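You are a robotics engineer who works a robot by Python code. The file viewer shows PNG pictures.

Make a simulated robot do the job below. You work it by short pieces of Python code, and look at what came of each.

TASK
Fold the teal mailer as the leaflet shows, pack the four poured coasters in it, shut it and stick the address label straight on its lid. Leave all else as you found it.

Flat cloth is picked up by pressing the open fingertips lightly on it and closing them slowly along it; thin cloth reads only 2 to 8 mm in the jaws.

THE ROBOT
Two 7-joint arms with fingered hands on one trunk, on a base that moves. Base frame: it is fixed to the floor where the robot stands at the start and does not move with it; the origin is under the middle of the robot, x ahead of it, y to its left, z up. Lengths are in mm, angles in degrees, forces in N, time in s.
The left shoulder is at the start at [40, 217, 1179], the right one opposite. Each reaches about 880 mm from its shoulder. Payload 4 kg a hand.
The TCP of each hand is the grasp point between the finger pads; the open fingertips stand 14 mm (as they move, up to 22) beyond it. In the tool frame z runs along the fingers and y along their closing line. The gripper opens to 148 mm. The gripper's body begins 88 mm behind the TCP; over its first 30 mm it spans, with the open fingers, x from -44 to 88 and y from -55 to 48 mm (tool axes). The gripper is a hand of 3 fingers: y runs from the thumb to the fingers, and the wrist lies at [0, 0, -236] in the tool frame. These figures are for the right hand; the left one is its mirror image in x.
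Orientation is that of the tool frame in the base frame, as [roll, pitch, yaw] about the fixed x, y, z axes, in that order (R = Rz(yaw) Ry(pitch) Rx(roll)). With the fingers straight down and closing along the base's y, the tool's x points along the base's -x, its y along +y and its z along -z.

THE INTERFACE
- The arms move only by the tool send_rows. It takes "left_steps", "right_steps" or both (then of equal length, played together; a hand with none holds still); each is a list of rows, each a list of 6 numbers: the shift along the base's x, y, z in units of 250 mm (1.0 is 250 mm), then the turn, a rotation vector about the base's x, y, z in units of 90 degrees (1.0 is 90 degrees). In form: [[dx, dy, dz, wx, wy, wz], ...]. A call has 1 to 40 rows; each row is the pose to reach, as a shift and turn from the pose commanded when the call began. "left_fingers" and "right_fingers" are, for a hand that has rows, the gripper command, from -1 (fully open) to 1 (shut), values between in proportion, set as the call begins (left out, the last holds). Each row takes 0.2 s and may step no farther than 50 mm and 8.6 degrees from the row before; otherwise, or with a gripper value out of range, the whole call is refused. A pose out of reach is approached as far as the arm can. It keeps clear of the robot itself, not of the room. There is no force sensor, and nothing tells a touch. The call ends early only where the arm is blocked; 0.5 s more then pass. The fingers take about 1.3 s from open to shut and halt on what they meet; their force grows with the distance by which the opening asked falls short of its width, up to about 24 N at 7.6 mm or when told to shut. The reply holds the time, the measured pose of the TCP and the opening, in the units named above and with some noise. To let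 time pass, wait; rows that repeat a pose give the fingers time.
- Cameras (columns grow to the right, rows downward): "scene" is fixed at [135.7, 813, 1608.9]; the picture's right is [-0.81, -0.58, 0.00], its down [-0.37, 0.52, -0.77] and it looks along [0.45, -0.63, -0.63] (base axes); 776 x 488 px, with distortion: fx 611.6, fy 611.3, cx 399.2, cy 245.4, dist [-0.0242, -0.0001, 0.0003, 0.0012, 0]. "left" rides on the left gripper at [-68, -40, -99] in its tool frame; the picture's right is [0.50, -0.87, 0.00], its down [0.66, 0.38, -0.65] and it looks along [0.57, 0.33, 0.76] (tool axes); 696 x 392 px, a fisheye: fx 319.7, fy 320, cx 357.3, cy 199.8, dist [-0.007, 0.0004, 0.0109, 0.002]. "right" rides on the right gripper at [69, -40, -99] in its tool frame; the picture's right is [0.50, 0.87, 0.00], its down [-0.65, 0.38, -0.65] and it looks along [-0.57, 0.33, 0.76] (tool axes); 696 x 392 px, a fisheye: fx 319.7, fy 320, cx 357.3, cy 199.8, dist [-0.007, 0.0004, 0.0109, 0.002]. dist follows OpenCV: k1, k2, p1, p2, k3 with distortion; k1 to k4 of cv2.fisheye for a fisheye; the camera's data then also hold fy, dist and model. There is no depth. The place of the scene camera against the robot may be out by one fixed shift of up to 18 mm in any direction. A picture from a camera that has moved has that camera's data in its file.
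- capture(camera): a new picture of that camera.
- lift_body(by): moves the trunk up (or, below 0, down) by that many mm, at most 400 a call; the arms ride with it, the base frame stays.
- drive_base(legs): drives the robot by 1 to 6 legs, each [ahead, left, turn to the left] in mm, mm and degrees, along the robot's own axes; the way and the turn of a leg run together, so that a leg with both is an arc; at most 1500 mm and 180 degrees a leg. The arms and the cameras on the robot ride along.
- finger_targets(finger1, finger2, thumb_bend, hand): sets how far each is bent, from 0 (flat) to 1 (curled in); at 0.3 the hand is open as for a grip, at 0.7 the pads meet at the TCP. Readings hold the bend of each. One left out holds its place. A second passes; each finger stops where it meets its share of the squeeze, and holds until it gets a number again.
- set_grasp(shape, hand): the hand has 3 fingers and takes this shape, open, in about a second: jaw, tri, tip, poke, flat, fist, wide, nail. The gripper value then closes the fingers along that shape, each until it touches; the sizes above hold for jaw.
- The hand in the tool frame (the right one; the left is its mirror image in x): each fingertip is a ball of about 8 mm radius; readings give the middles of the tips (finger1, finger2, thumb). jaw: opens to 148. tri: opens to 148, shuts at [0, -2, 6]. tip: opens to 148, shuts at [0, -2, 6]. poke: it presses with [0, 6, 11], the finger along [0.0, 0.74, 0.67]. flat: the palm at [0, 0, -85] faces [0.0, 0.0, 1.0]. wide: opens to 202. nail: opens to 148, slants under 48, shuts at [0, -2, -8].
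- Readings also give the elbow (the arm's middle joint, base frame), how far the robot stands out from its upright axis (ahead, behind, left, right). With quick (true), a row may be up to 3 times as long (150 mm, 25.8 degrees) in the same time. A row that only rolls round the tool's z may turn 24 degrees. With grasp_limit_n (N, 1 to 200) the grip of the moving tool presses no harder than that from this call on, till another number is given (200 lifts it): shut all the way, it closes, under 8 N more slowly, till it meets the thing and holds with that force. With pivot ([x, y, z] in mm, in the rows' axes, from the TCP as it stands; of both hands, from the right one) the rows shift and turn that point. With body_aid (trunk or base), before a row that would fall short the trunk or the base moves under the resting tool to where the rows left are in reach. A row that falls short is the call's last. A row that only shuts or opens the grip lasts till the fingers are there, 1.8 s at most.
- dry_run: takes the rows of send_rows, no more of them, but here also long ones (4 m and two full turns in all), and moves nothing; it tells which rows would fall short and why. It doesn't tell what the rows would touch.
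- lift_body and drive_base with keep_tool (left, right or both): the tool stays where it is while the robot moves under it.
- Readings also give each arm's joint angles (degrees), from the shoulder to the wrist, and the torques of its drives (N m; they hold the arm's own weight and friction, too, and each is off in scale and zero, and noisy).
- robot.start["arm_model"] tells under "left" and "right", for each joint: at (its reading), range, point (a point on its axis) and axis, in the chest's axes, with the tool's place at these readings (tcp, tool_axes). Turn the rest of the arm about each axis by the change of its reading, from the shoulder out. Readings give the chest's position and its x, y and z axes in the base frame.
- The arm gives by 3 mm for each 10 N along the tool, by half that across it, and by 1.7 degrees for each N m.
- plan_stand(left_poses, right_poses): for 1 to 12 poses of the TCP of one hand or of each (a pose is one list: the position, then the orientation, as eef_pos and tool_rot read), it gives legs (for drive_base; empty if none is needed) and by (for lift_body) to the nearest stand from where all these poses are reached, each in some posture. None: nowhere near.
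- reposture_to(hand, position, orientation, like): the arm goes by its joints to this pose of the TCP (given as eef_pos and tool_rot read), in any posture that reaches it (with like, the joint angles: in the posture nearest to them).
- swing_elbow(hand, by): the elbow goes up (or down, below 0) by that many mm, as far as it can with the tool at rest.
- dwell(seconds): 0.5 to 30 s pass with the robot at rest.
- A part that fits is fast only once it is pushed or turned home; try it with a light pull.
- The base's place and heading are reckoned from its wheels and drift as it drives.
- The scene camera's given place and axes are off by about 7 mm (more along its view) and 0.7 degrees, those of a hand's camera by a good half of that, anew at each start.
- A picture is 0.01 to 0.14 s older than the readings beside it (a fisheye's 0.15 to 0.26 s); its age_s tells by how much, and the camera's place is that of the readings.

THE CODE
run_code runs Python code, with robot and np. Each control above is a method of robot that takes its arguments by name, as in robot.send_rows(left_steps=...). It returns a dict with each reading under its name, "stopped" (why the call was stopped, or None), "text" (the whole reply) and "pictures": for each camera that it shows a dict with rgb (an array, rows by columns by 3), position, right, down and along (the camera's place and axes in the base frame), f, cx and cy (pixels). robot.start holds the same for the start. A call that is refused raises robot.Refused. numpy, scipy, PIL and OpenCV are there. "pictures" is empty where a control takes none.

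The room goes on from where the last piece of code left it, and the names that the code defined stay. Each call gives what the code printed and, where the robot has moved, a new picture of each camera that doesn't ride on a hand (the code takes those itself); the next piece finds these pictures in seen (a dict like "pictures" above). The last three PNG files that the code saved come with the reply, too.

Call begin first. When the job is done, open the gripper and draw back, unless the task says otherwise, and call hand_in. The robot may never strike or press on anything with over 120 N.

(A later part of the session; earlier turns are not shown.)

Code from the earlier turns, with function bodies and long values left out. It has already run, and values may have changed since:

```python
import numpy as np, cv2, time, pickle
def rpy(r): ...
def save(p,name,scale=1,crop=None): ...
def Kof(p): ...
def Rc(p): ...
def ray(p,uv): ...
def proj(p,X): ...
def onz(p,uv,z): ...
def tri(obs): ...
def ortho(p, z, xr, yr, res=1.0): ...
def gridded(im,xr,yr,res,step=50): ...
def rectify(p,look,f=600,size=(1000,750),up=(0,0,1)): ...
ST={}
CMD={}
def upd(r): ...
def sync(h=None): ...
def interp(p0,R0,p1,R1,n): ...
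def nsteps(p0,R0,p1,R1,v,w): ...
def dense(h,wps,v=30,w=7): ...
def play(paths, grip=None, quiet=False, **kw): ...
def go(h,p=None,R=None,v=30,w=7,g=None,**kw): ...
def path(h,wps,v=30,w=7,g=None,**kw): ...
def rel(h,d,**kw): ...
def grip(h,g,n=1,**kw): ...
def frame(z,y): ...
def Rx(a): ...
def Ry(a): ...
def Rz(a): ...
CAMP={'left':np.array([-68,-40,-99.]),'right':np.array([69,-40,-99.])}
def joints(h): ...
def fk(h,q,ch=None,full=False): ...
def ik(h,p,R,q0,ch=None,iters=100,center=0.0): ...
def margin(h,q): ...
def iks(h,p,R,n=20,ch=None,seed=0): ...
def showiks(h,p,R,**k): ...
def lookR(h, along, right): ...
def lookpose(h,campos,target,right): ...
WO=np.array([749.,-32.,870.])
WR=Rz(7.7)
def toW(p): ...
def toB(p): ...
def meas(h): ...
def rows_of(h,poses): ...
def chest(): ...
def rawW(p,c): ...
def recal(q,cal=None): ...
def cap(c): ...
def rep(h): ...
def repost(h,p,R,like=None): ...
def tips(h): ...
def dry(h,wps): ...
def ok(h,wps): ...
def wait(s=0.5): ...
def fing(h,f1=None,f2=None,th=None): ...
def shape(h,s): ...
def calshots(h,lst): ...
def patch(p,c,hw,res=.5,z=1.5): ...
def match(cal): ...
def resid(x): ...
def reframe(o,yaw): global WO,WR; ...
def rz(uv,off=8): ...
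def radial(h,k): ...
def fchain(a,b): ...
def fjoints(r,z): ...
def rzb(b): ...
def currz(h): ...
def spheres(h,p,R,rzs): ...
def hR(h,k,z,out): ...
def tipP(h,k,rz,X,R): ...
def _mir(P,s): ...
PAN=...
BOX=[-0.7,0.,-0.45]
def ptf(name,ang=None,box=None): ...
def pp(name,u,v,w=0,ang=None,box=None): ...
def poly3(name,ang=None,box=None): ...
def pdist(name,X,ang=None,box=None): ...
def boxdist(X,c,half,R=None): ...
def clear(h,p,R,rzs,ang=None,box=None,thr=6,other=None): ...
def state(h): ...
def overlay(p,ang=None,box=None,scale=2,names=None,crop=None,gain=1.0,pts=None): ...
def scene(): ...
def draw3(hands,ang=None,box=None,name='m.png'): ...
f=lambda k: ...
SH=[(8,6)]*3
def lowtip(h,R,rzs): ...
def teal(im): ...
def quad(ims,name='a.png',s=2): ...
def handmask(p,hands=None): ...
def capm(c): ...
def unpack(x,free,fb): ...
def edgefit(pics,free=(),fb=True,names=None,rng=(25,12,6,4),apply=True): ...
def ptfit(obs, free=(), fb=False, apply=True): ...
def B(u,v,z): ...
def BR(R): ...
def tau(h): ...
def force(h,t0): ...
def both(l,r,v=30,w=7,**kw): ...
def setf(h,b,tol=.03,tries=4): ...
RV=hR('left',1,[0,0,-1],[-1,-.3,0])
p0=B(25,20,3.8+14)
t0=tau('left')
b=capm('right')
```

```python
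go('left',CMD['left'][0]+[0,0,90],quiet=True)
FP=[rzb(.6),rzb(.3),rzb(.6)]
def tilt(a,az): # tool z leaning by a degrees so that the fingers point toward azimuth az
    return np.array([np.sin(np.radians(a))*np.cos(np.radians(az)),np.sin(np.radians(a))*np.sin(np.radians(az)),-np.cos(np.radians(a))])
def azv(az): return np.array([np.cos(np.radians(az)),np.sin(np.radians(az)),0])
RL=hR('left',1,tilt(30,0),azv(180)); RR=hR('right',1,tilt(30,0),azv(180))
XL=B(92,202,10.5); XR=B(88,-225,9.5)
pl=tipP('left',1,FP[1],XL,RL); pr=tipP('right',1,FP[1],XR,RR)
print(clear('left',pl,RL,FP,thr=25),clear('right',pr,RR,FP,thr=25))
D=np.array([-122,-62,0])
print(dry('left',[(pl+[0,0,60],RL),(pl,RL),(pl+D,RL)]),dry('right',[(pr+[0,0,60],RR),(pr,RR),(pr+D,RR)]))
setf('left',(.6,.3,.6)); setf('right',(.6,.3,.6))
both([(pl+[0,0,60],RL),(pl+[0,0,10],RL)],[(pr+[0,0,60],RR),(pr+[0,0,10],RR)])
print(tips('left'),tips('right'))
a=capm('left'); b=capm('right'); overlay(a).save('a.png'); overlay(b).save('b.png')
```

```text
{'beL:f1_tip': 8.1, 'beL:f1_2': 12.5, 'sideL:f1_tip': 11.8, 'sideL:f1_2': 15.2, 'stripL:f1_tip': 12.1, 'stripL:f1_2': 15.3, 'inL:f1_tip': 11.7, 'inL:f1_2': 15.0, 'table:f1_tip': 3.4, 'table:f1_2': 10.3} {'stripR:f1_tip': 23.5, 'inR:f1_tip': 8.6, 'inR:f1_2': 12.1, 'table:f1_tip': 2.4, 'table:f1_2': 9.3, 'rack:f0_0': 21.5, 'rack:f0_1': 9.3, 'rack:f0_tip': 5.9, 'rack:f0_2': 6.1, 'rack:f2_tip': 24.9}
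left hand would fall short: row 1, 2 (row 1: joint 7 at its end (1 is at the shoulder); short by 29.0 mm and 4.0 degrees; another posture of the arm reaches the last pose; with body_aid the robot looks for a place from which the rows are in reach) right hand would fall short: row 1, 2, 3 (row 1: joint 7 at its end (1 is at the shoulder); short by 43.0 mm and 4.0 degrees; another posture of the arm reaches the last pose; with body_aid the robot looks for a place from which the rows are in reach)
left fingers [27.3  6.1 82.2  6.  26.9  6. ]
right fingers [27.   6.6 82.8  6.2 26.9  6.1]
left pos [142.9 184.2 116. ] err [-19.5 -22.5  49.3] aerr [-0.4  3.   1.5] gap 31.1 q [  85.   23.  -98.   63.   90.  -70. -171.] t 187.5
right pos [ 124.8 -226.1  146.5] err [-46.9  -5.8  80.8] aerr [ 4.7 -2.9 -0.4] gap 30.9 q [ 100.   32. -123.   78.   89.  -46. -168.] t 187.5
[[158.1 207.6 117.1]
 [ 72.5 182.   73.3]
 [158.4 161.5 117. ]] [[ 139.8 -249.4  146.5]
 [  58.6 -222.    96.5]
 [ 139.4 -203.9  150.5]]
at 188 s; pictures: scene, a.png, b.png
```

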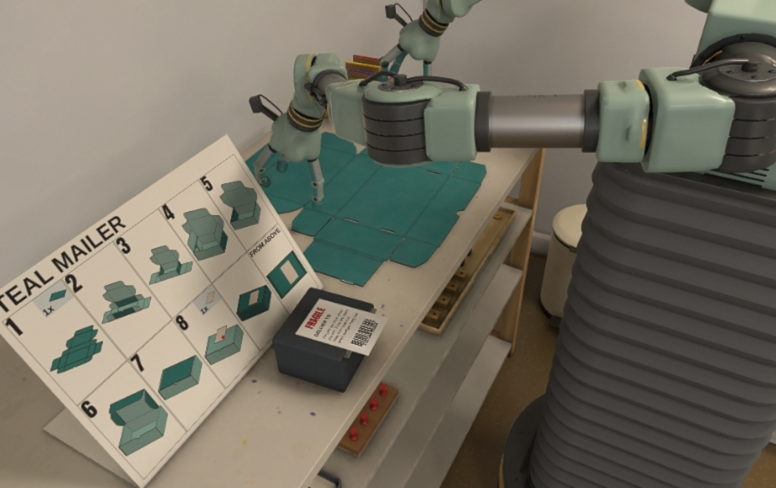

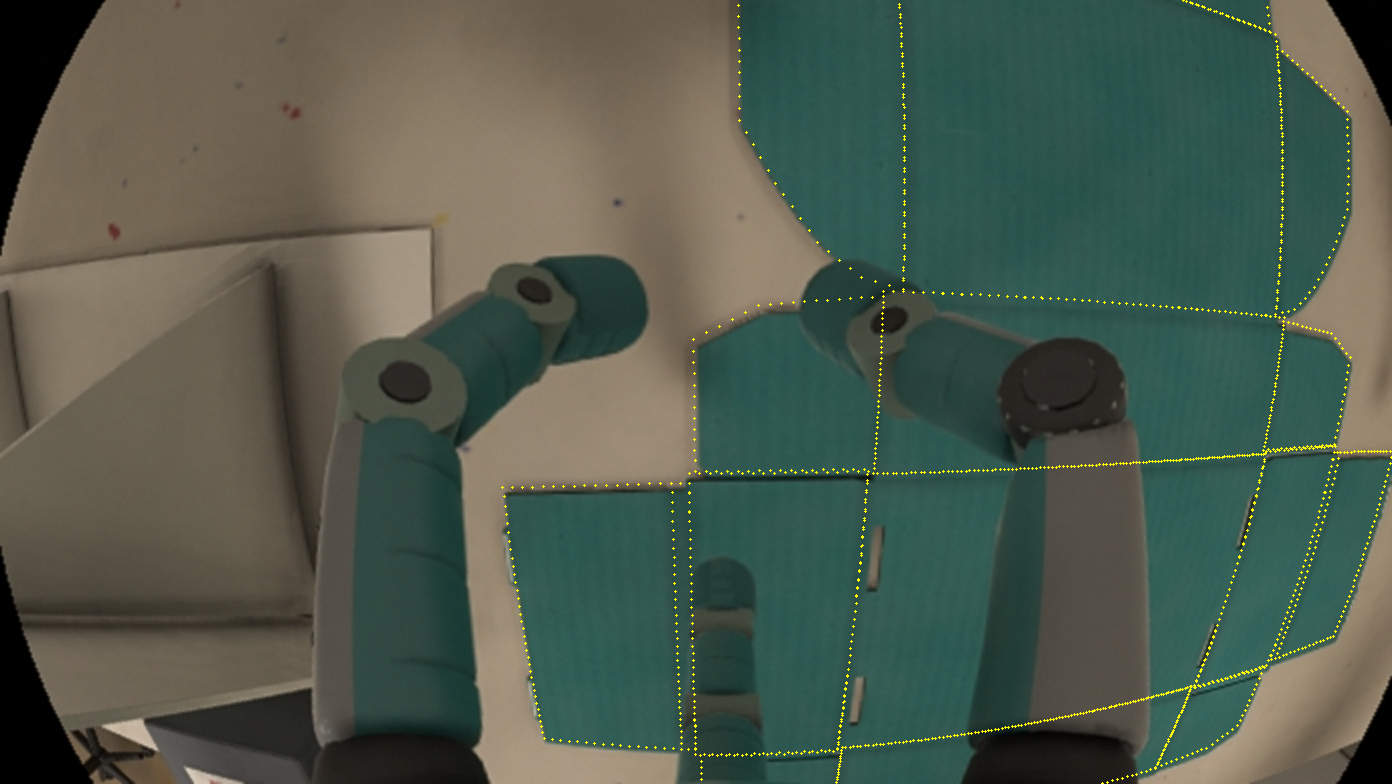

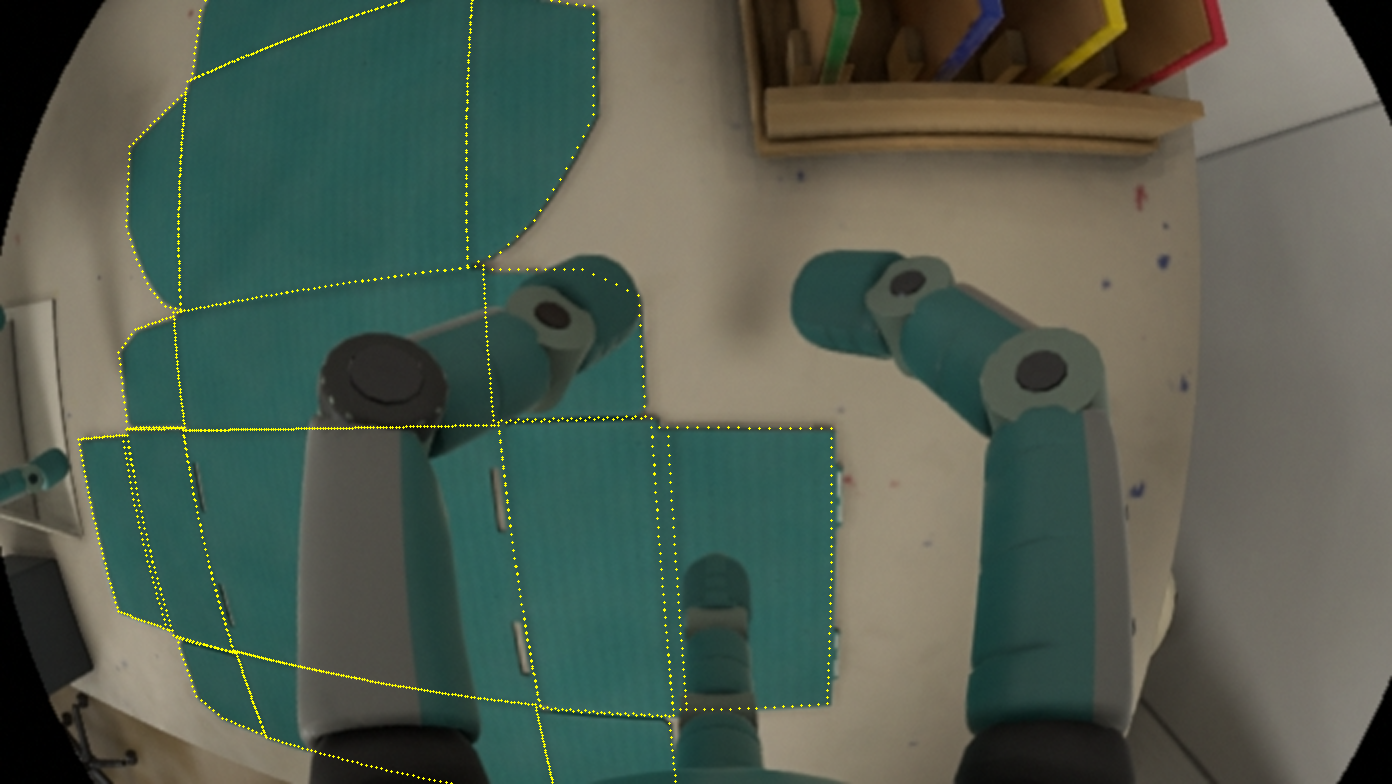

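```python
lib7 = r'''
class Short(Exception): pass
def play(paths,grip=None,quiet=False,check=True,**kw):
    n=max(len(x) for x in paths.values())
    paths={h:x+[x[-1]]*(n-len(x)) for h,x in paths.items()}
    i=0; r=None
    while i<n:
        a={h+'_steps':rows_of(h,x[i:i+40]) for h,x in paths.items()}
        if check and max(np.abs(v).max() for v in a.values())>0.06:
            t=robot.dry_run(**a)['text']
            if 'every row is in reach' not in t or 'fall short' in t: raise Short(t[:700])
        for h in paths:
            if grip and h in grip and i==0: a[h+'_fingers']=float(grip[h])
        r=upd(robot.send_rows(**a,**kw))
        for h,x in paths.items(): CMD[h]=x[min(i+40,n)-1]
        big=any(np.linalg.norm(meas(h)[0]-CMD[h][0])>16 for h in paths)
        if r['stopped'] or big:
            print('STOPPED',r['stopped'],'|',r['text'][:300])
            for h in paths: rep(h); sync(h)
            raise Short('stopped')
        i+=40
    if not quiet:
        for h in paths: rep(h)
    return r
def tilt(a,az): return np.array([np.sin(np.radians(a))*np.cos(np.radians(az)),np.sin(np.radians(a))*np.sin(np.radians(az)),-np.cos(np.radians(a))])
def azv(az): return np.array([np.cos(np.radians(az)),np.sin(np.radians(az)),0])
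def camaz(h,R):
    c=R.apply(CAMP[h]*[1,1,0]); return round(float(np.degrees(np.arctan2(c[1],c[0]))))
def simq(h,wps,q=None):
    q=joints(h) if q is None else q; out=[]
    for p,R in dense(h,wps,40,12):
        q,e=ik(h,p,R,q,None,30); out.append(np.r_[q,e])
    out=np.array(out); return 'end %s min %s max %s'%(out[-1].round(0),out.min(0).round(0)[4:7],out.max(0).round(0)[3:])
'''
open('lib7.py','w').write(lib7); exec(lib7)
print(CMD['left'][0]); sync()
r=upd(robot.send_rows(left_steps=[[0,0,0,0,0,0]],right_steps=[[0,0,0,0,0,0]])); rep('left'); rep('right')
for k in (0,2):
    print(k,camaz('left',hR('left',k,tilt(30,-10),azv(160))),camaz('right',hR('right',k,tilt(30,10),azv(200))))
```

```text
[162.4 206.7  66.7]
left pos [142.9 184.5 116.2] err [0.  0.3 0.2] aerr [0. 0. 0.] gap 31.1 q [  85.   23.  -98.   63.   90.  -70. -171.] t 187.9
right pos [ 126.  -226.5  145.3] err [ 1.3 -0.4 -1.2] aerr [0. 0. 0.] gap 30.9 q [ 100.   32. -123.   78.   89.  -46. -169.] t 187.9
0 96 -96
2 -138 138
at 188 s; pictures: scene
```

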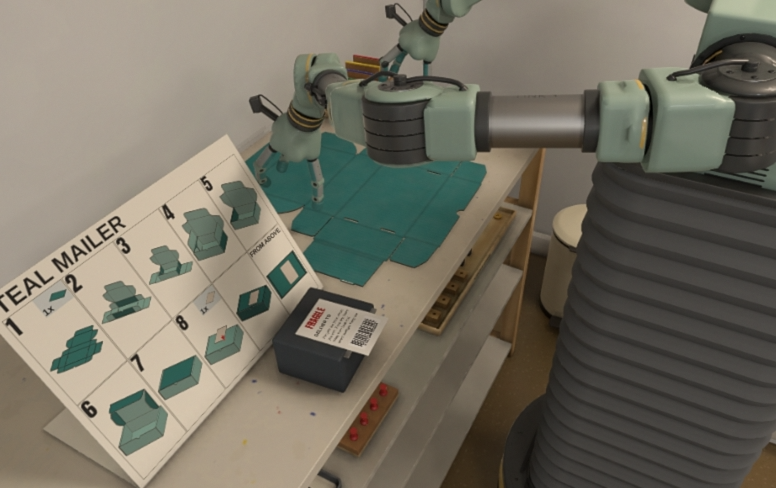

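```python
FP=[rzb(.3),rzb(.6),rzb(.6)]
RL=hR('left',0,tilt(28,-15),azv(155)); RR=hR('right',0,tilt(28,15),azv(205))
XL=B(92,202,10.5); XR=B(88,-225,9.5)
pl=tipP('left',0,FP[0],XL,RL); pr=tipP('right',0,FP[0],XR,RR)
print(clear('left',pl,RL,FP,thr=25),clear('right',pr,RR,FP,thr=25))
print(clear('left',pl+[0,0,70],RL,FP,thr=25),clear('right',pr+[0,0,70],RR,FP,thr=25))
print(dry('left',[(pl+[0,0,60],RL),(pl,RL),(pl+D,RL)]),dry('right',[(pr+[0,0,60],RR),(pr,RR),(pr+D,RR)]))
print(simq('left',[(pl+[0,0,60],RL),(pl,RL)]))
```

```text
{'beL:f0_tip': 8.0, 'beL:f0_2': 12.1, 'sideL:f0_tip': 11.8, 'sideL:f0_2': 14.9, 'stripL:f0_tip': 12.1, 'stripL:f0_2': 15.2, 'inL:f0_tip': 11.7, 'inL:f0_2': 15.0, 'table:f0_tip': 3.4, 'table:f0_2': 10.3, 'leaflet:cam': 13.0} {'stripR:f0_tip': 23.5, 'stripR:f0_2': 24.9, 'inR:f0_tip': 8.6, 'inR:f0_2': 12.1, 'table:f0_tip': 2.4, 'table:f0_2': 9.3, 'rack:f2_2': 9.4, 'rack:f2_tip': 20.3, 'rack:f2_1': 7.2, 'rack:f2_0': 11.8}
{'leaflet:cam': -2.9} {'rack:f2_2': 16.9, 'rack:f2_tip': 20.4, 'rack:f2_1': 21.4}
every row is in reach every row is in reach
end [ 77.  20. -95.  50.  92. -57. -95.   0.] min [  91.  -70. -162.] max [ 60.  95. -57. -90.   0.]
at 188 s; pictures: scene
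```

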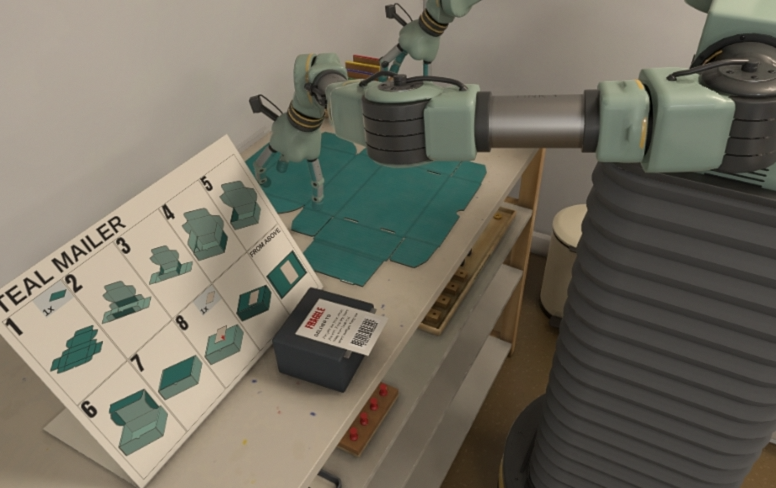

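```python
def pclear(h,wps,rzs=None,ang=None,box=None,thr=8,other=None,skip=(),start=None):
    rzs=currz(h) if rzs is None else rzs; out={}
    old=CMD[h]
    if start is not None: CMD[h]=start
    ds=dense(h,wps,12,5); CMD[h]=old
    for p,R in ds:
        for k,v in clear(h,p,R,rzs,ang,box,thr,other).items():
            if k.split(':')[0] in skip: continue
            out[k]=min(v,out.get(k,99))
    return out
RL=hR('left',0,tilt(28,-25),azv(135)); RR=hR('right',0,tilt(28,30),azv(230))
pl=tipP('left',0,FP[0],XL,RL); pr=tipP('right',0,FP[0],XR,RR)
wl=[(pl+[0,-20,50],RL),(pl+[0,0,8],RL)]; wr=[(pr+[0,0,60],RR),(pr+[0,0,8],RR)]
print(pclear('left',wl+[(pl+D,RL)],FP,thr=20,skip=PAN),pclear('right',wr+[(pr+D,RR)],FP,thr=20,skip=PAN))
setf('left',(.3,.6,.6)); setf('right',(.3,.6,.6))
both(wl,wr,v=20)
tl,tr=tau('left'),tau('right')
for dz in [3,1,-1]:
    both([(pl+[0,0,dz],RL)],[(pr+[0,0,dz],RR)],quiet=True)
    for h,t0 in(('left',tl),('right',tr)): print(dz,h,meas(h)[0]-CMD[h][0],tips(h)[0],np.array(currz(h))[0],force(h,t0))
a=capm('left'); b=capm('right'); overlay(a).save('a.png'); overlay(b).save('b.png')
```

```text
{'table:f0_tip': 3.3, 'table:f0_2': 10.2} {'table:f0_tip': 2.3, 'table:f0_2': 9.2}
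left fingers [82.9  5.8 26.7  5.9 26.9  6. ]
right fingers [82.5  6.3 26.3  6.1 26.8  5.9]
left pos [140.9 153.8  58.2] err [ 1.6  2.5 -1.2] aerr [-0.1  0.2  0. ] gap 83.2 q [  78.   22.  -94.   57.   94.  -58. -113.] t 198.0
right pos [ 143.5 -160.8   57.1] err [-0.1  0.3 -1.3] aerr [-0.3  0.2  0.4] gap 83.2 q [  86.   21. -116.   53.  116.  -45. -132.] t 198.0
3 left [ 0.4  2.1 -0.8] [ 94.2 209.6  12.7] [82.9  5.8] [ 2.9 -0.6 -1.8]
3 right [-0.2 -0.8 -1.7] [ 103.3 -221.6   10.8] [82.5  6.3] [-1.3 -0.7  1.1]
1 left [-0.   1.3 -0.1] [ 93.7 208.7  11.4] [82.9  5.8] [-3.6  1.1  3. ]
1 right [ 1.2 -0.1 -0.2] [ 104.7 -221.    10.2] [82.5  6.3] [-3.  -1.2  2.5]
-1 left [0.2 1.7 1.1] [ 94.1 209.2  10.6] [82.9  5.8] [-3.1  0.9  3.2]
-1 right [ 0.9 -0.1  0.7] [ 104.4 -221.     9.2] [82.5  6.3] [-3.3 -1.1  3.3]
at 201 s; pictures: scene, a.png, b.png
```

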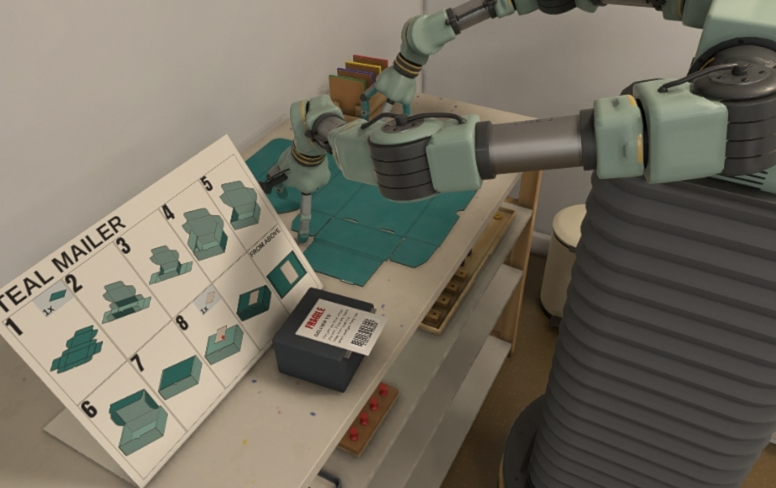

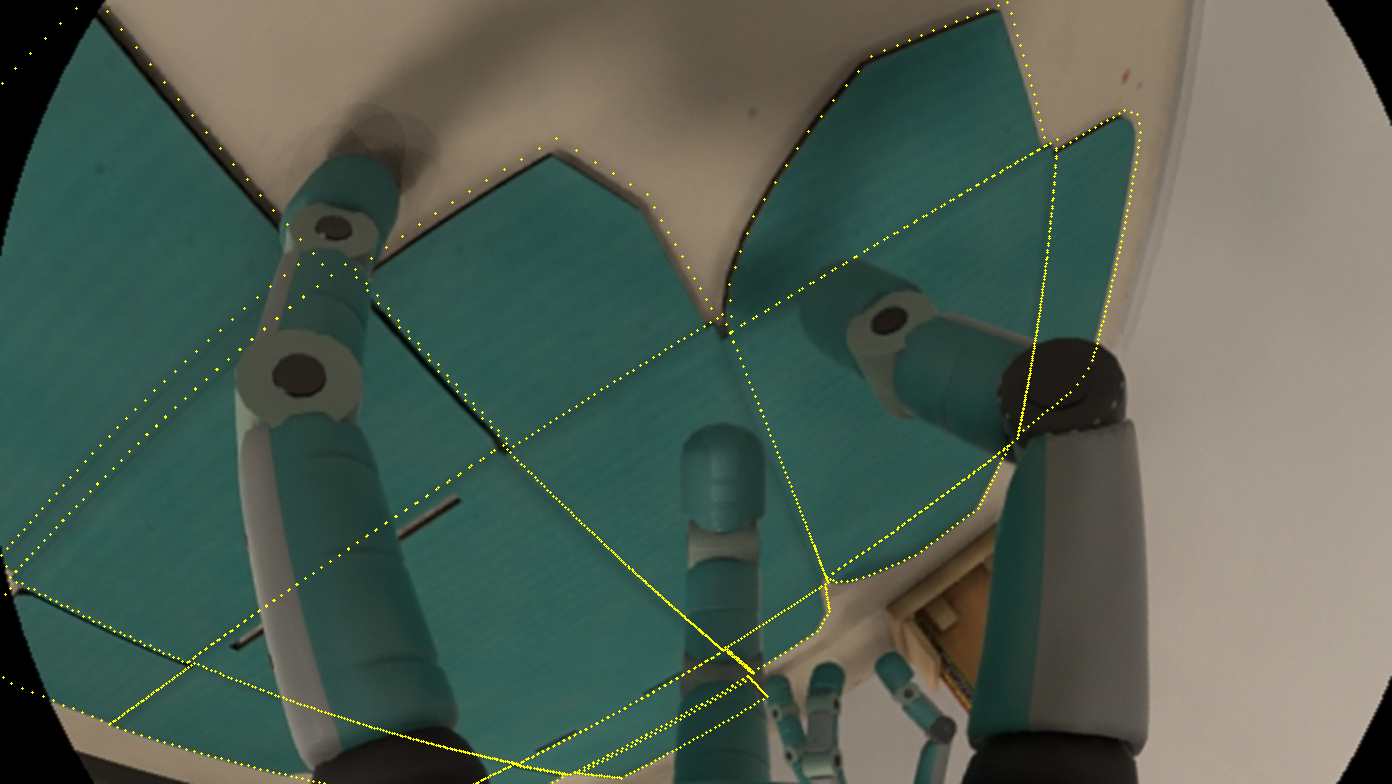

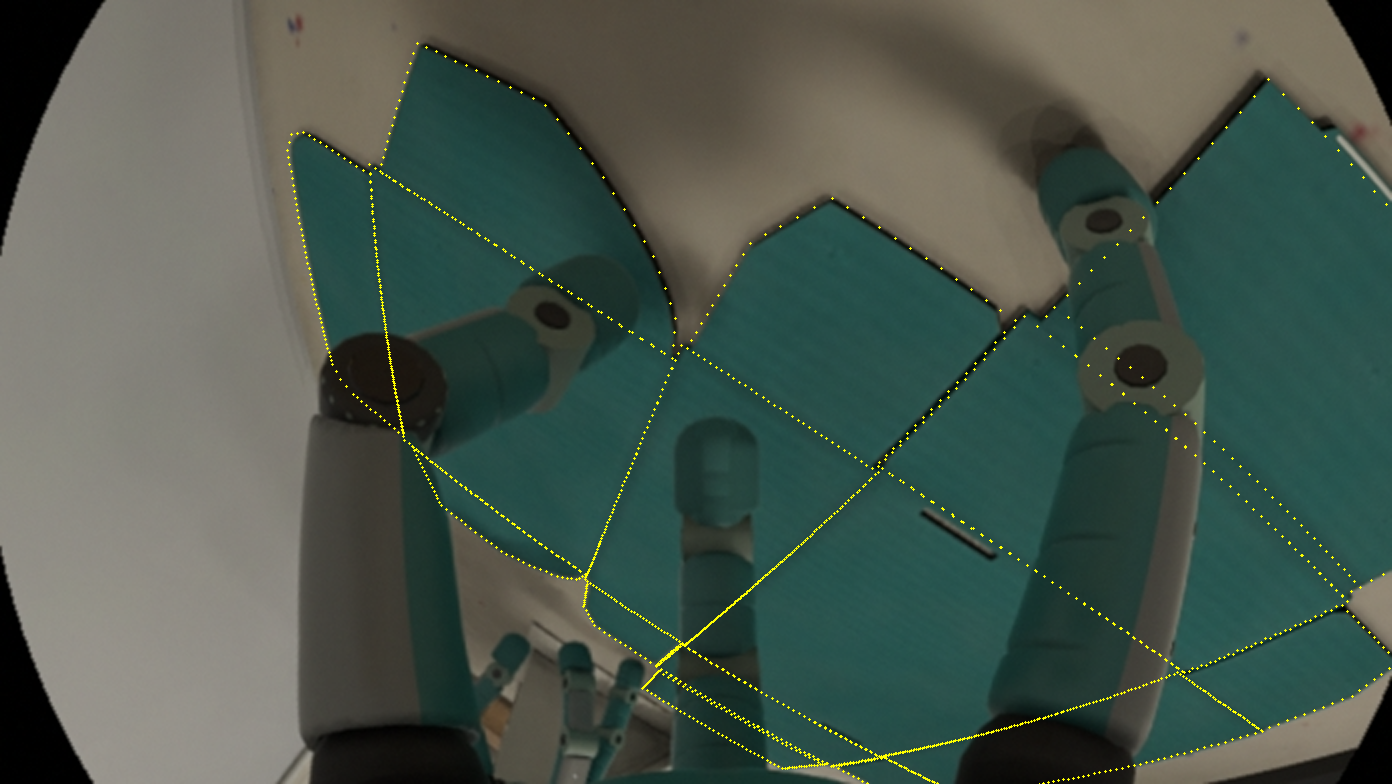

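```python
def tp(h,k,X,R=None,rz=None):
    R=CMD[h][1] if R is None else R
    return (tipP(h,k,currz(h)[k] if rz is None else rz,X,R),R)
wl=[tp('left',0,[85,199,8.5]),tp('left',0,[-21,144,8.5])]; wr=[tp('right',0,[95,-226,7.5]),tp('right',0,[-21.5,-277,7.5])]
both(wl[:1],wr[:1],v=4,quiet=True)
n=16
play({'left':interp(*CMD['left'],*wl[1],n),'right':interp(*CMD['right'],*wr[1],n)})
print(tips('left')[0],tips('right')[0])
BOX[:]=[-100,-50,0]
a=capm('left'); b=capm('right'); overlay(a).save('a.png'); overlay(b).save('b.png')
```

```text
left pos [26.3 89.  49.5] err [ 1.8  1.1 -0.1] aerr [0.4 0.3 0. ] gap 88.3 q [  78.   28. -100.   91.   74.  -65.  -74.] t 206.8
right pos [  17.7 -218.3   48. ] err [-0.8 -0.7 -0.9] aerr [-0.3  0.3  0.4] gap 78.8 q [  92.   41. -124.   93.   82.  -38. -100.] t 206.8
[-27.6 141.    9.2] [ -15.1 -281.4   10.5]
at 207 s; pictures: scene, a.png, b.png
```

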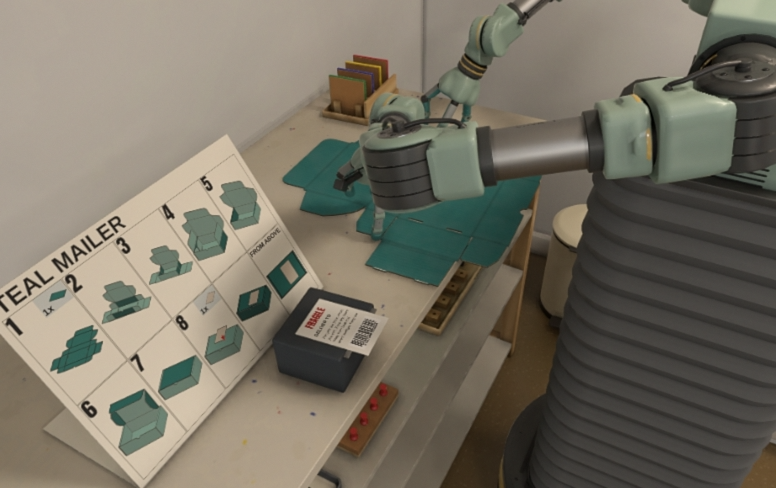

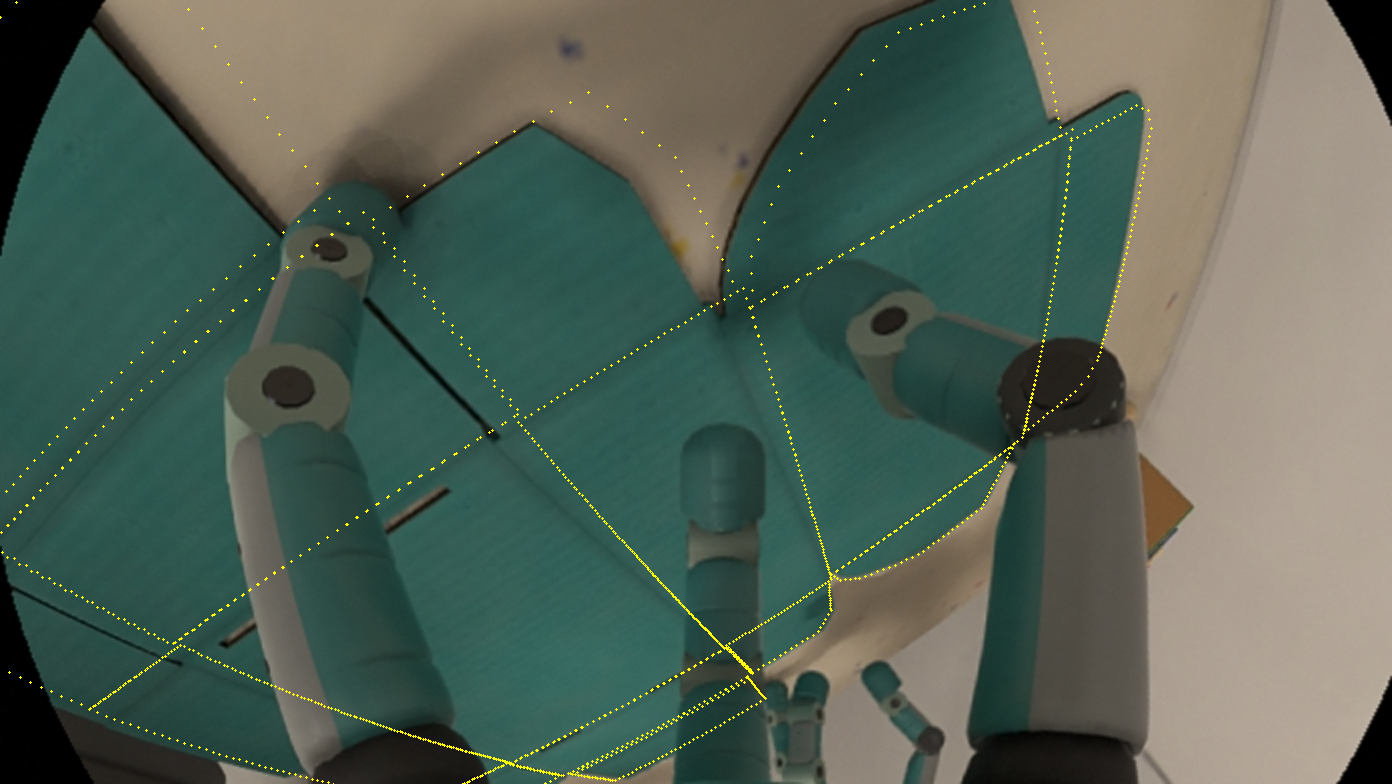

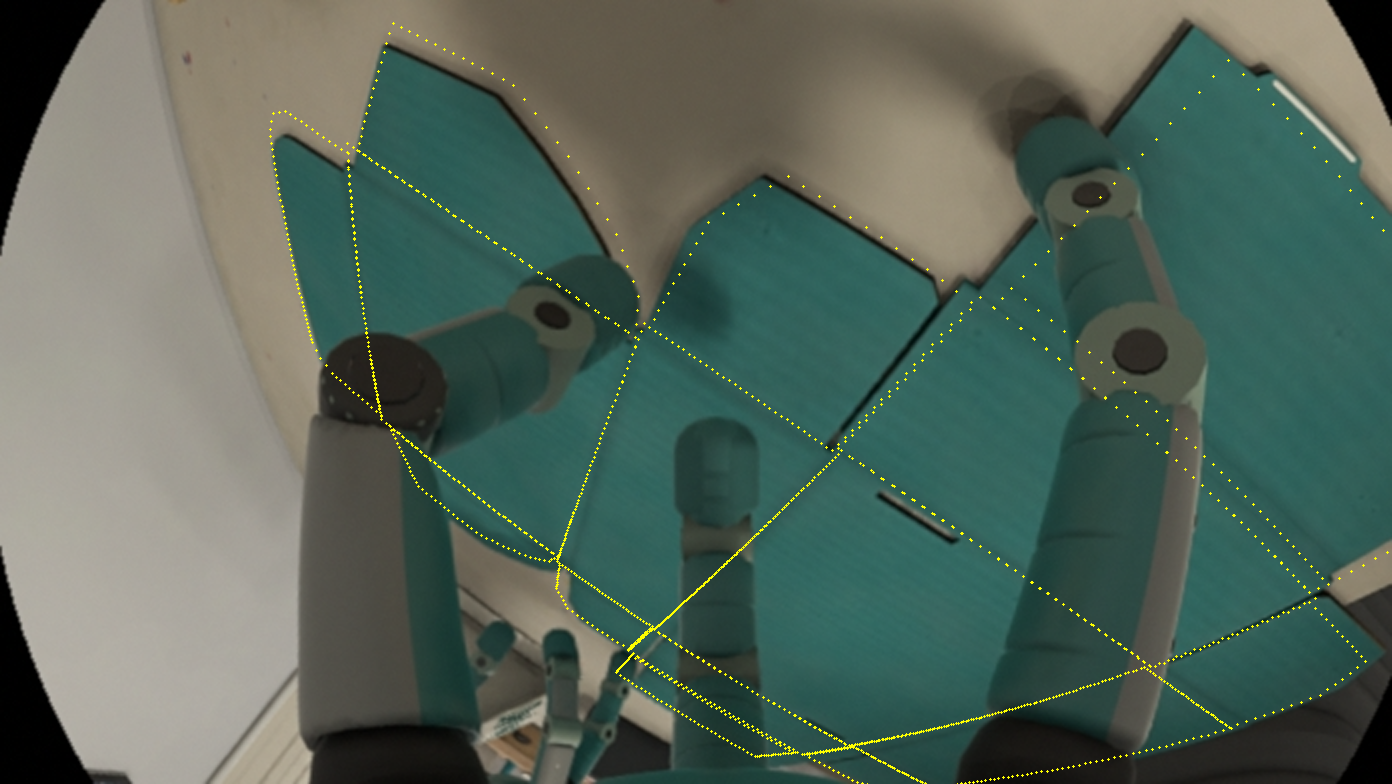

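```python
LOOKL=lambda: lookpose('left',B(10,230,380),B(0,30,0),[-.7,-1,0]); LOOKR=lambda: lookpose('right',B(10,-230,380),B(0,-30,0),[.7,-1,0])
both([(CMD['left'][0]+[8,4,5],None),(CMD['left'][0]+[8,0,70],None),LOOKL()],[(CMD['right'][0]+[8,0,5],None),(CMD['right'][0]+[8,0,70],None),LOOKR()],grip={'left':-1,'right':-1})
a=capm('left'); b=capm('right'); edgefit([a,b],free=['front']); overlay(a).save('a.png'); overlay(b).save('b.png')
HK=[rzb(0.03),(32,-8),rzb(0.03)]
RH=BR(hR('right',1,tilt(25,0),azv(180)))
RL=BR(hR('left',1,tilt(30,-65),azv(215)))
pL=B(30,75,12.5)-lowtip('left',RL,SH)
print(clear('left',pL,RL,SH,thr=10),dry('left',[(pL+[0,0,60],RL),(pL,RL)]))
for th in [-12,0,30,60,90,120]:
    X=pp('front',-76.3-58,-45,-9.5,{'front':th}); p=tipP('right',1,HK[1],X,RH)
    print(th,X,clear('right',p,RH,HK,{'front':max(th,0)},thr=8,other=('left',pL,RL,SH)),dry('right',[(p,RH)]))
```

```text
left pos [-88.6 119.9 268.3] err [ 0.   1.1 -0.9] aerr [-0.   0.2  0.2] gap 147.3 q [ 107.   60. -117.  129.   57.  -22. -166.] t 214.6
right pos [ -89.  -218.5  268.9] err [0.5 0.  0.2] aerr [-0.2 -0.4 -0.1] gap 147.0 q [  34.   16.   24.  121.  138. -156. -172.] t 214.6
fit box [-103.1  -62.4    1.5] {'front': 0.1} n 437 med 0.54
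{'floor:f1_tip': 5.5, 'floor:f2_tip': 8.0, 'floor:f0_tip': 1.2, 'floor:f0_2': 3.0, 'table:f1_tip': 8.8, 'table:f0_tip': 4.5, 'table:f0_2': 6.3} every row is in reach
-12 [-232.9 -110.7  -19.1] {'front:f1_1': 7.8} every row is in reach
0 [-236.2 -110.8   -7.2] {'front:f1_tip': 0.9, 'front:f1_1': 3.9, 'front:f1_2': -0.9} every row is in reach
30 [-233.2 -110.8   23.1] {'front:f1_tip': 0.7, 'front:f1_2': 3.4} every row is in reach
60 [-215.4 -110.3   47.8] {'front:f1_tip': 0.5, 'front:f1_2': 6.2} every row is in reach
90 [-187.7 -109.6   60.3] {'front:f1_tip': 0.3, 'front:f1_2': 7.3} every row is in reach
120 [-157.4 -108.8   57.3] {'front:f1_tip': 0.2, 'front:f1_2': 6.5} every row is in reach
at 215 s; pictures: scene, a.png, b.png
```

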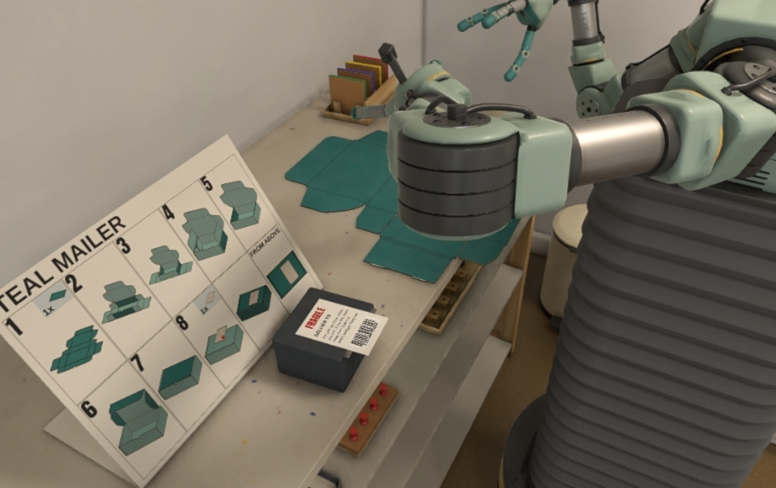

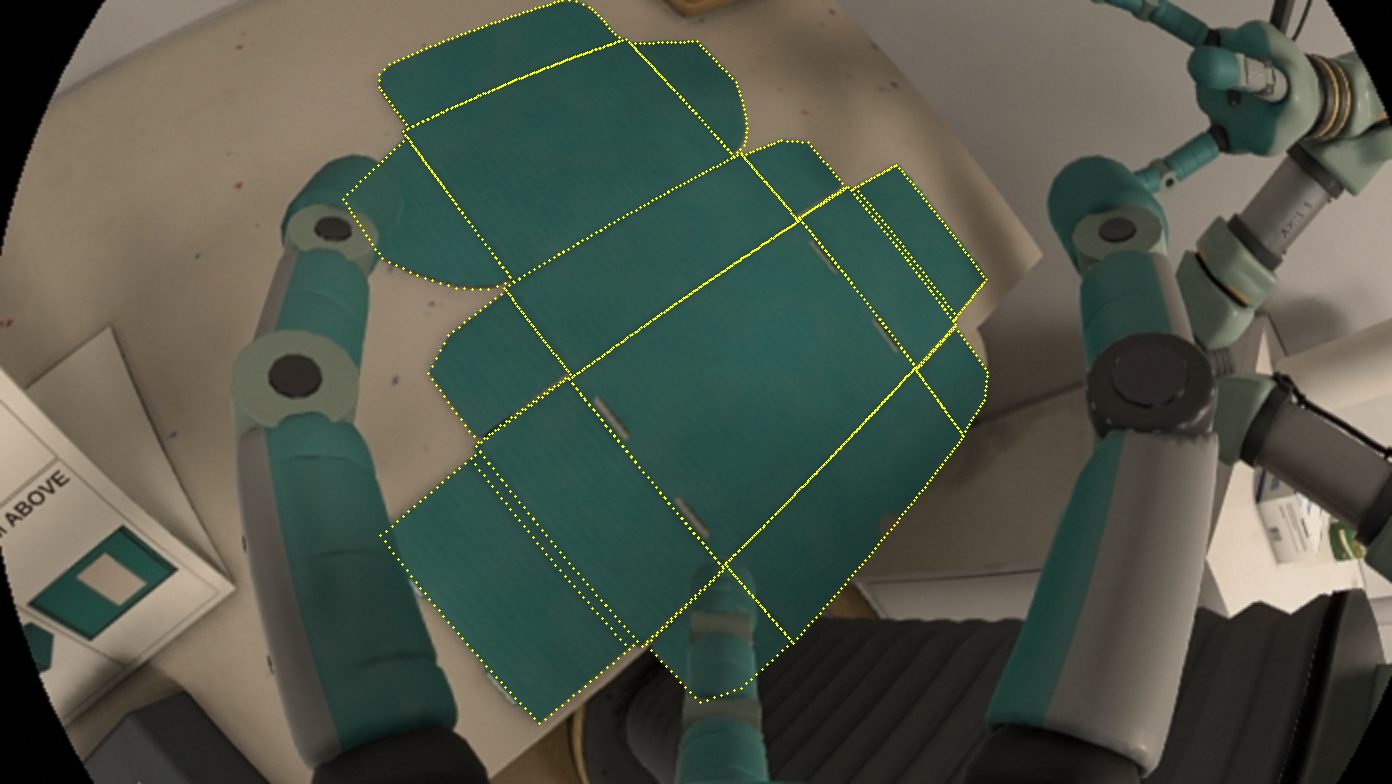

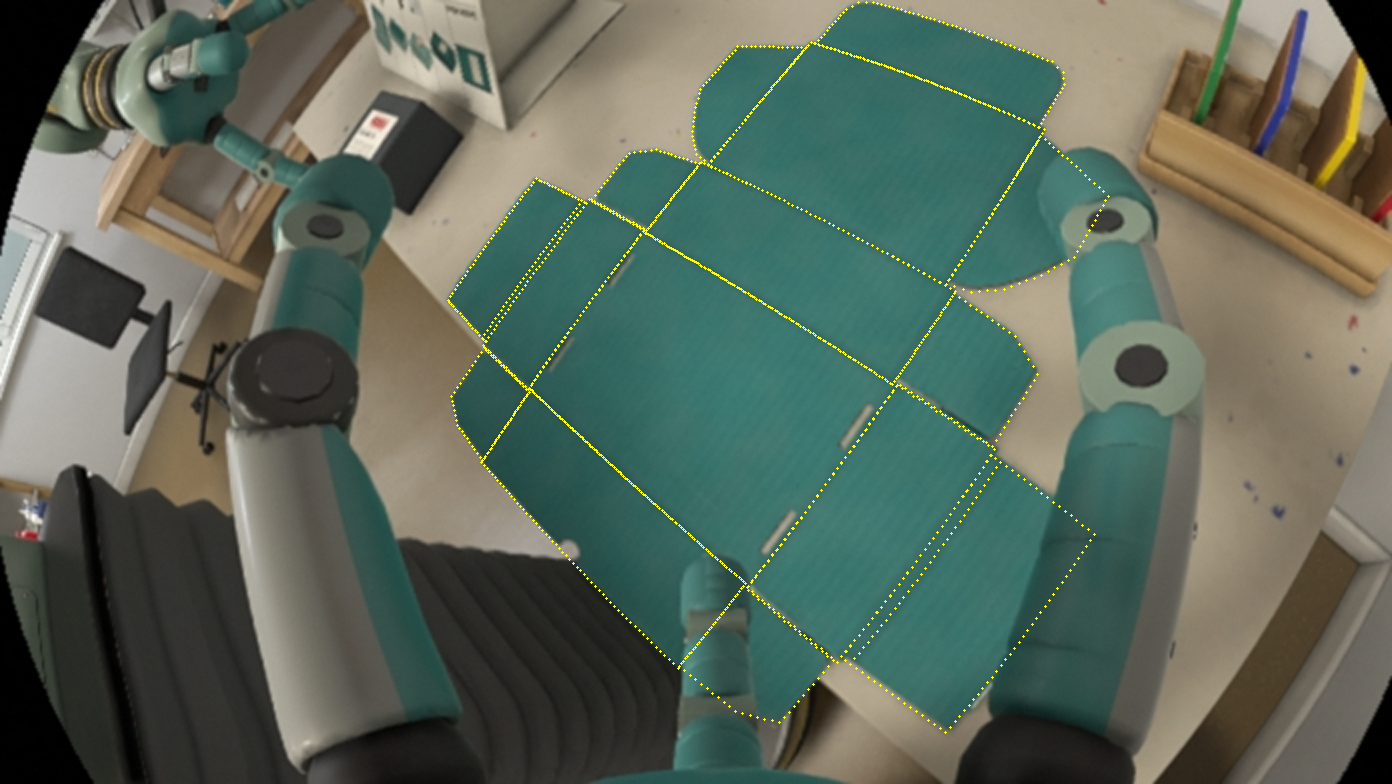

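```python
print(toW(ST['right_elbow']))
LOOKL=lambda: lookpose('left',B(10,230,380),B(0,30,0),[.25,-1,0]); LOOKR=lambda: lookpose('right',B(10,-230,380),B(0,-30,0),[-.25,-1,0])
p,R=LOOKR()
go('right',p,R); print(toW(ST['right_elbow']))
upd(robot.swing_elbow(hand='right',by=350)); rep('right'); print(toW(ST['right_elbow']))
```

```text
[-328.6 -319.   141.2]
right pos [ -87.7 -232.5  266.4] err [-0.2  1.7 -0.4] aerr [-0.3 -0.1  0.1] gap 147.0 q [  47.   42.  -19.  133.  112. -141. -107.] t 216.9
[-322.  -446.2  244.1]
right pos [ -86.8 -234.   266.6] err [ 0.7  0.1 -0.2] aerr [-0.2 -0.2  0.2] gap 147.0 q [ 130.   58. -132.  133.   78.  -58. -114.] t 220.2
[-371.1 -509.8  529.8]
at 220 s; pictures: scene
```

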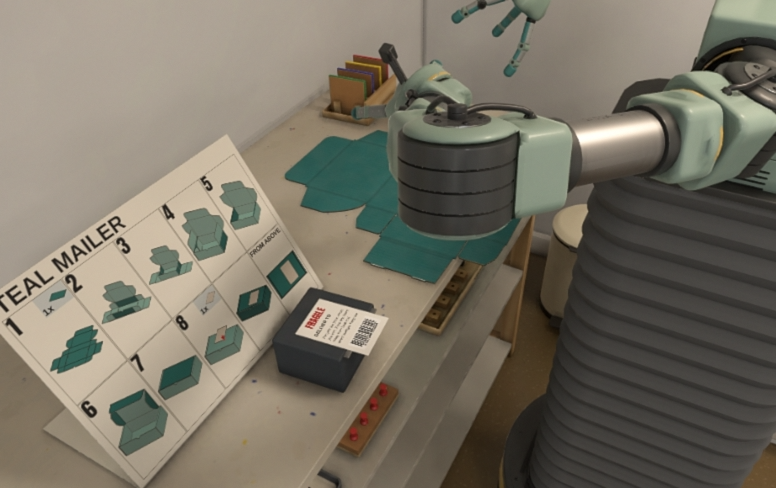

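```python
RL=BR(hR('left',1,tilt(30,-60),azv(235)))
pL=B(30,75,12.5)-lowtip('left',RL,SH)
print(pclear('left',[(pL+[0,0,60],RL),(pL,RL)],SH,thr=15,skip=['floor','table']))
go('left',pL+[0,0,60],RL,g=1); grip('left',1,n=5); go('left',pL+[0,0,5],v=15,quiet=True); go('left',pL+[0,0,-4],v=3); print(tips('left')[:,2])
def fw(th,rho=58,v=-45,w=-9.5): return tp('right',1,pp('front',-76.3-rho,v,w,{'front':th}),RH,HK[1])
p0=tipP('right',1,HK[1],B(-170,-45,-15),RH)
go('right',p0+[0,-30,150],RH)
shape('right','nail'); grip('right',0.36,n=8,quiet=True); setf('right',(0.03,None,0.03))
path('right',[(p0+[0,0,40],RH),(p0,RH),fw(-8)],v=15)
print(tips('right'),toW(ST['right_elbow']))
a=capm('left'); b=capm('right'); overlay(a).save('a.png'); overlay(b).save('b.png')
```

```text
{}
left pos [-73.2  11.3  81.6] err [ 0.7  1.8 -0.1] aerr [-0.1  0.2  0. ] gap 44.3 q [  84.   28. -105.  107.   79.  -55.  -84.] t 224.3
left pos [-73.1  11.2  81.7] err [0.8 1.7 0. ] aerr [-0.1  0.2  0. ] gap 0.0 q [  84.   28. -105.  107.   79.  -55.  -84.] t 226.2
left pos [-73.8  10.9  19.5] err [0.2 1.4 1.8] aerr [-0.2  0.2  0. ] gap 0.0 q [  76.   27. -106.  101.   71.  -51.  -86.] t 228.5
[12.  15.3 16.6]
Traceback (most recent call last):
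  File "code47", line 8, in <module>
    go('right',p0+[0,-30,150],RH)
    ~~^^^^^^^^^^^^^^^^^^^^^^^^^^^
Short: right hand would fall short: row 4, 5, 6, 7, 8 (row 4: joint 4 at its end (1 is at the shoulder); short by 16.0 mm and 2.0 degrees; the last pose is in reach with the trunk moved by -250.0 mm; with body_aid the robot looks for a place from which the rows are in reach)
right fingertips at the last pose, as now bent (base frame): [[588.0, -269.0, 1012.0], [466.0, -218.0, 960.0], [564.0, -129.0, 1011.0]]
at 228 s; pictures: scene
```

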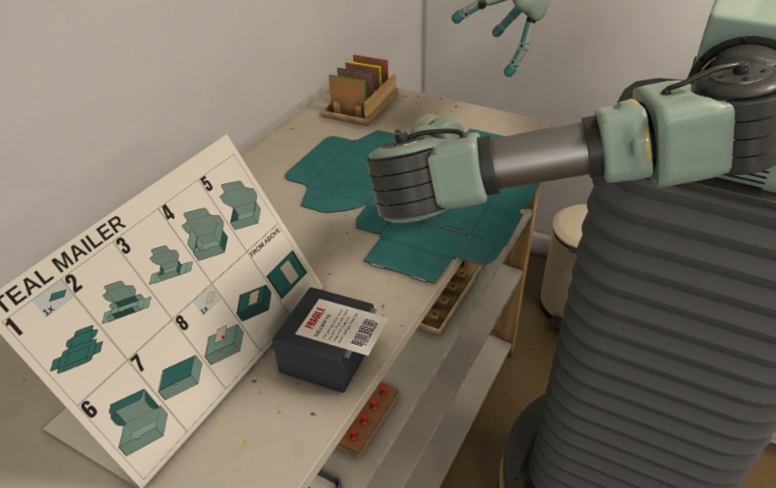

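```python
SC=scene()
def scene():
    q=dict(SC); q['rgb']=robot.capture(camera='scene')['pictures']['scene']['rgb']; return q
path('left',[(pL+[0,0,60],RL),LOOKL()],g=-1)
r=upd(robot.drive_base(legs=[[-90,0,0]],keep_tool='both')); print(r['stopped'],ST['robot x, y, heading']); rep('left'); rep('right'); sync()
old=list(BOX)
a=capm('left'); b=capm('right'); edgefit([a,b]); print(old)
```

```text
left pos [-95.6 112.1 265.6] err [ 0.2  1.5 -1.5] aerr [-0.2  0.2  0. ] gap 147.9 q [ 112.   39. -109.  136.   80.  -82.  -84.] t 231.2
None [85.3, -118.4, 7.8]
left pos [-97.3 113.6 266.9] err [-1.5  3.1 -0.2] aerr [-0.3  0.3  0.1] gap 147.9 q [ 108.   37. -107.  117.   81.  -72. -103.] t 234.2
right pos [ -90.4 -234.5  266. ] err [-2.9 -0.4 -0.8] aerr [-0.2 -0.2  0.3] gap 147.0 q [ 124.   50. -129.  114.   84.  -49. -128.] t 234.2
fit box [-104.8  -60.2    1.7] {} n 364 med 0.45
[-103.07357937378902, -62.397876655004005, 1.4696483846011892]
at 234 s; pictures: scene
```

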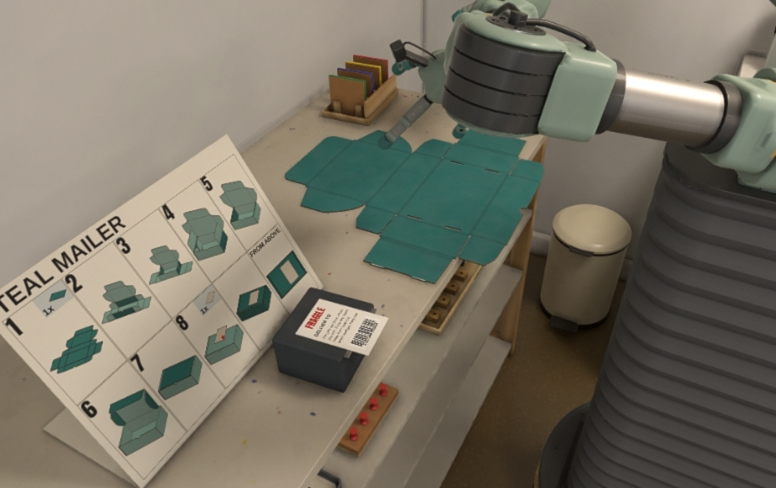

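```python
def shiftframe(newbox,oldbox):
    global WO,WR
    o=(WO.copy(),WR); dy=newbox[2]-oldbox[2]
    WO=toB(np.r_[newbox[:2],0]-Rz(dy).apply(np.r_[oldbox[:2],0])); WR=WR*Rz(dy)
    for h in CMD: CMD[h]=(WR.inv().apply(o[1].apply(CMD[h][0])+o[0]-WO),WR.inv()*o[1]*CMD[h][1])
    BOX[:]=list(oldbox)
shiftframe(list(BOX),old)
go('left',pL+[0,0,60],RL,g=1,quiet=True); grip('left',1,n=5,quiet=True); go('left',pL+[0,0,5],v=15,quiet=True); go('left',pL+[0,0,-5],v=3); print(tips('left')[:,2])
go('right',p0+[0,-30,150],RH)
shape('right','nail'); grip('right',0.36,n=8,quiet=True); setf('right',(0.03,None,0.03))
path('right',[(p0+[0,0,40],RH),(p0,RH),fw(-8)],v=15)
print(tips('right'),toW(ST['right_elbow']))
a=capm('left'); b=capm('right'); overlay(a).save('a.png'); overlay(b).save('b.png')
```

```text
left pos [-73.7  10.   19.6] err [0.2 0.5 2.9] aerr [ 0.2 -0.2  0.2] gap 0.1 q [  76.   21. -102.   78.   90.  -48. -112.] t 240.9
[12.2 15.3 17.3]
right pos [-237.  -138.4  143.2] err [2.5 2.5 1.9] aerr [ 0.1 -0.2 -0. ] gap 147.0 q [ 111.   30. -129.  137.   76.  -77. -104.] t 243.8
right fingers [107.9  -9.   31.   -7.9 110.2 -12.4]
right pos [-199.6 -107.9   -8.1] err [2.3 2.1 0.8] aerr [ 0.1 -0.2  0.1] gap 177.2 q [  84.   25. -126.  115.   60.  -76. -108.] t 255.2
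[[-152.1 -203.7   27.5]
 [-231.  -108.4  -14.2]
 [-157.6  -11.3   26.7]] [-293.2 -343.5  360.8]
at 255 s; pictures: scene, a.png, b.png
```

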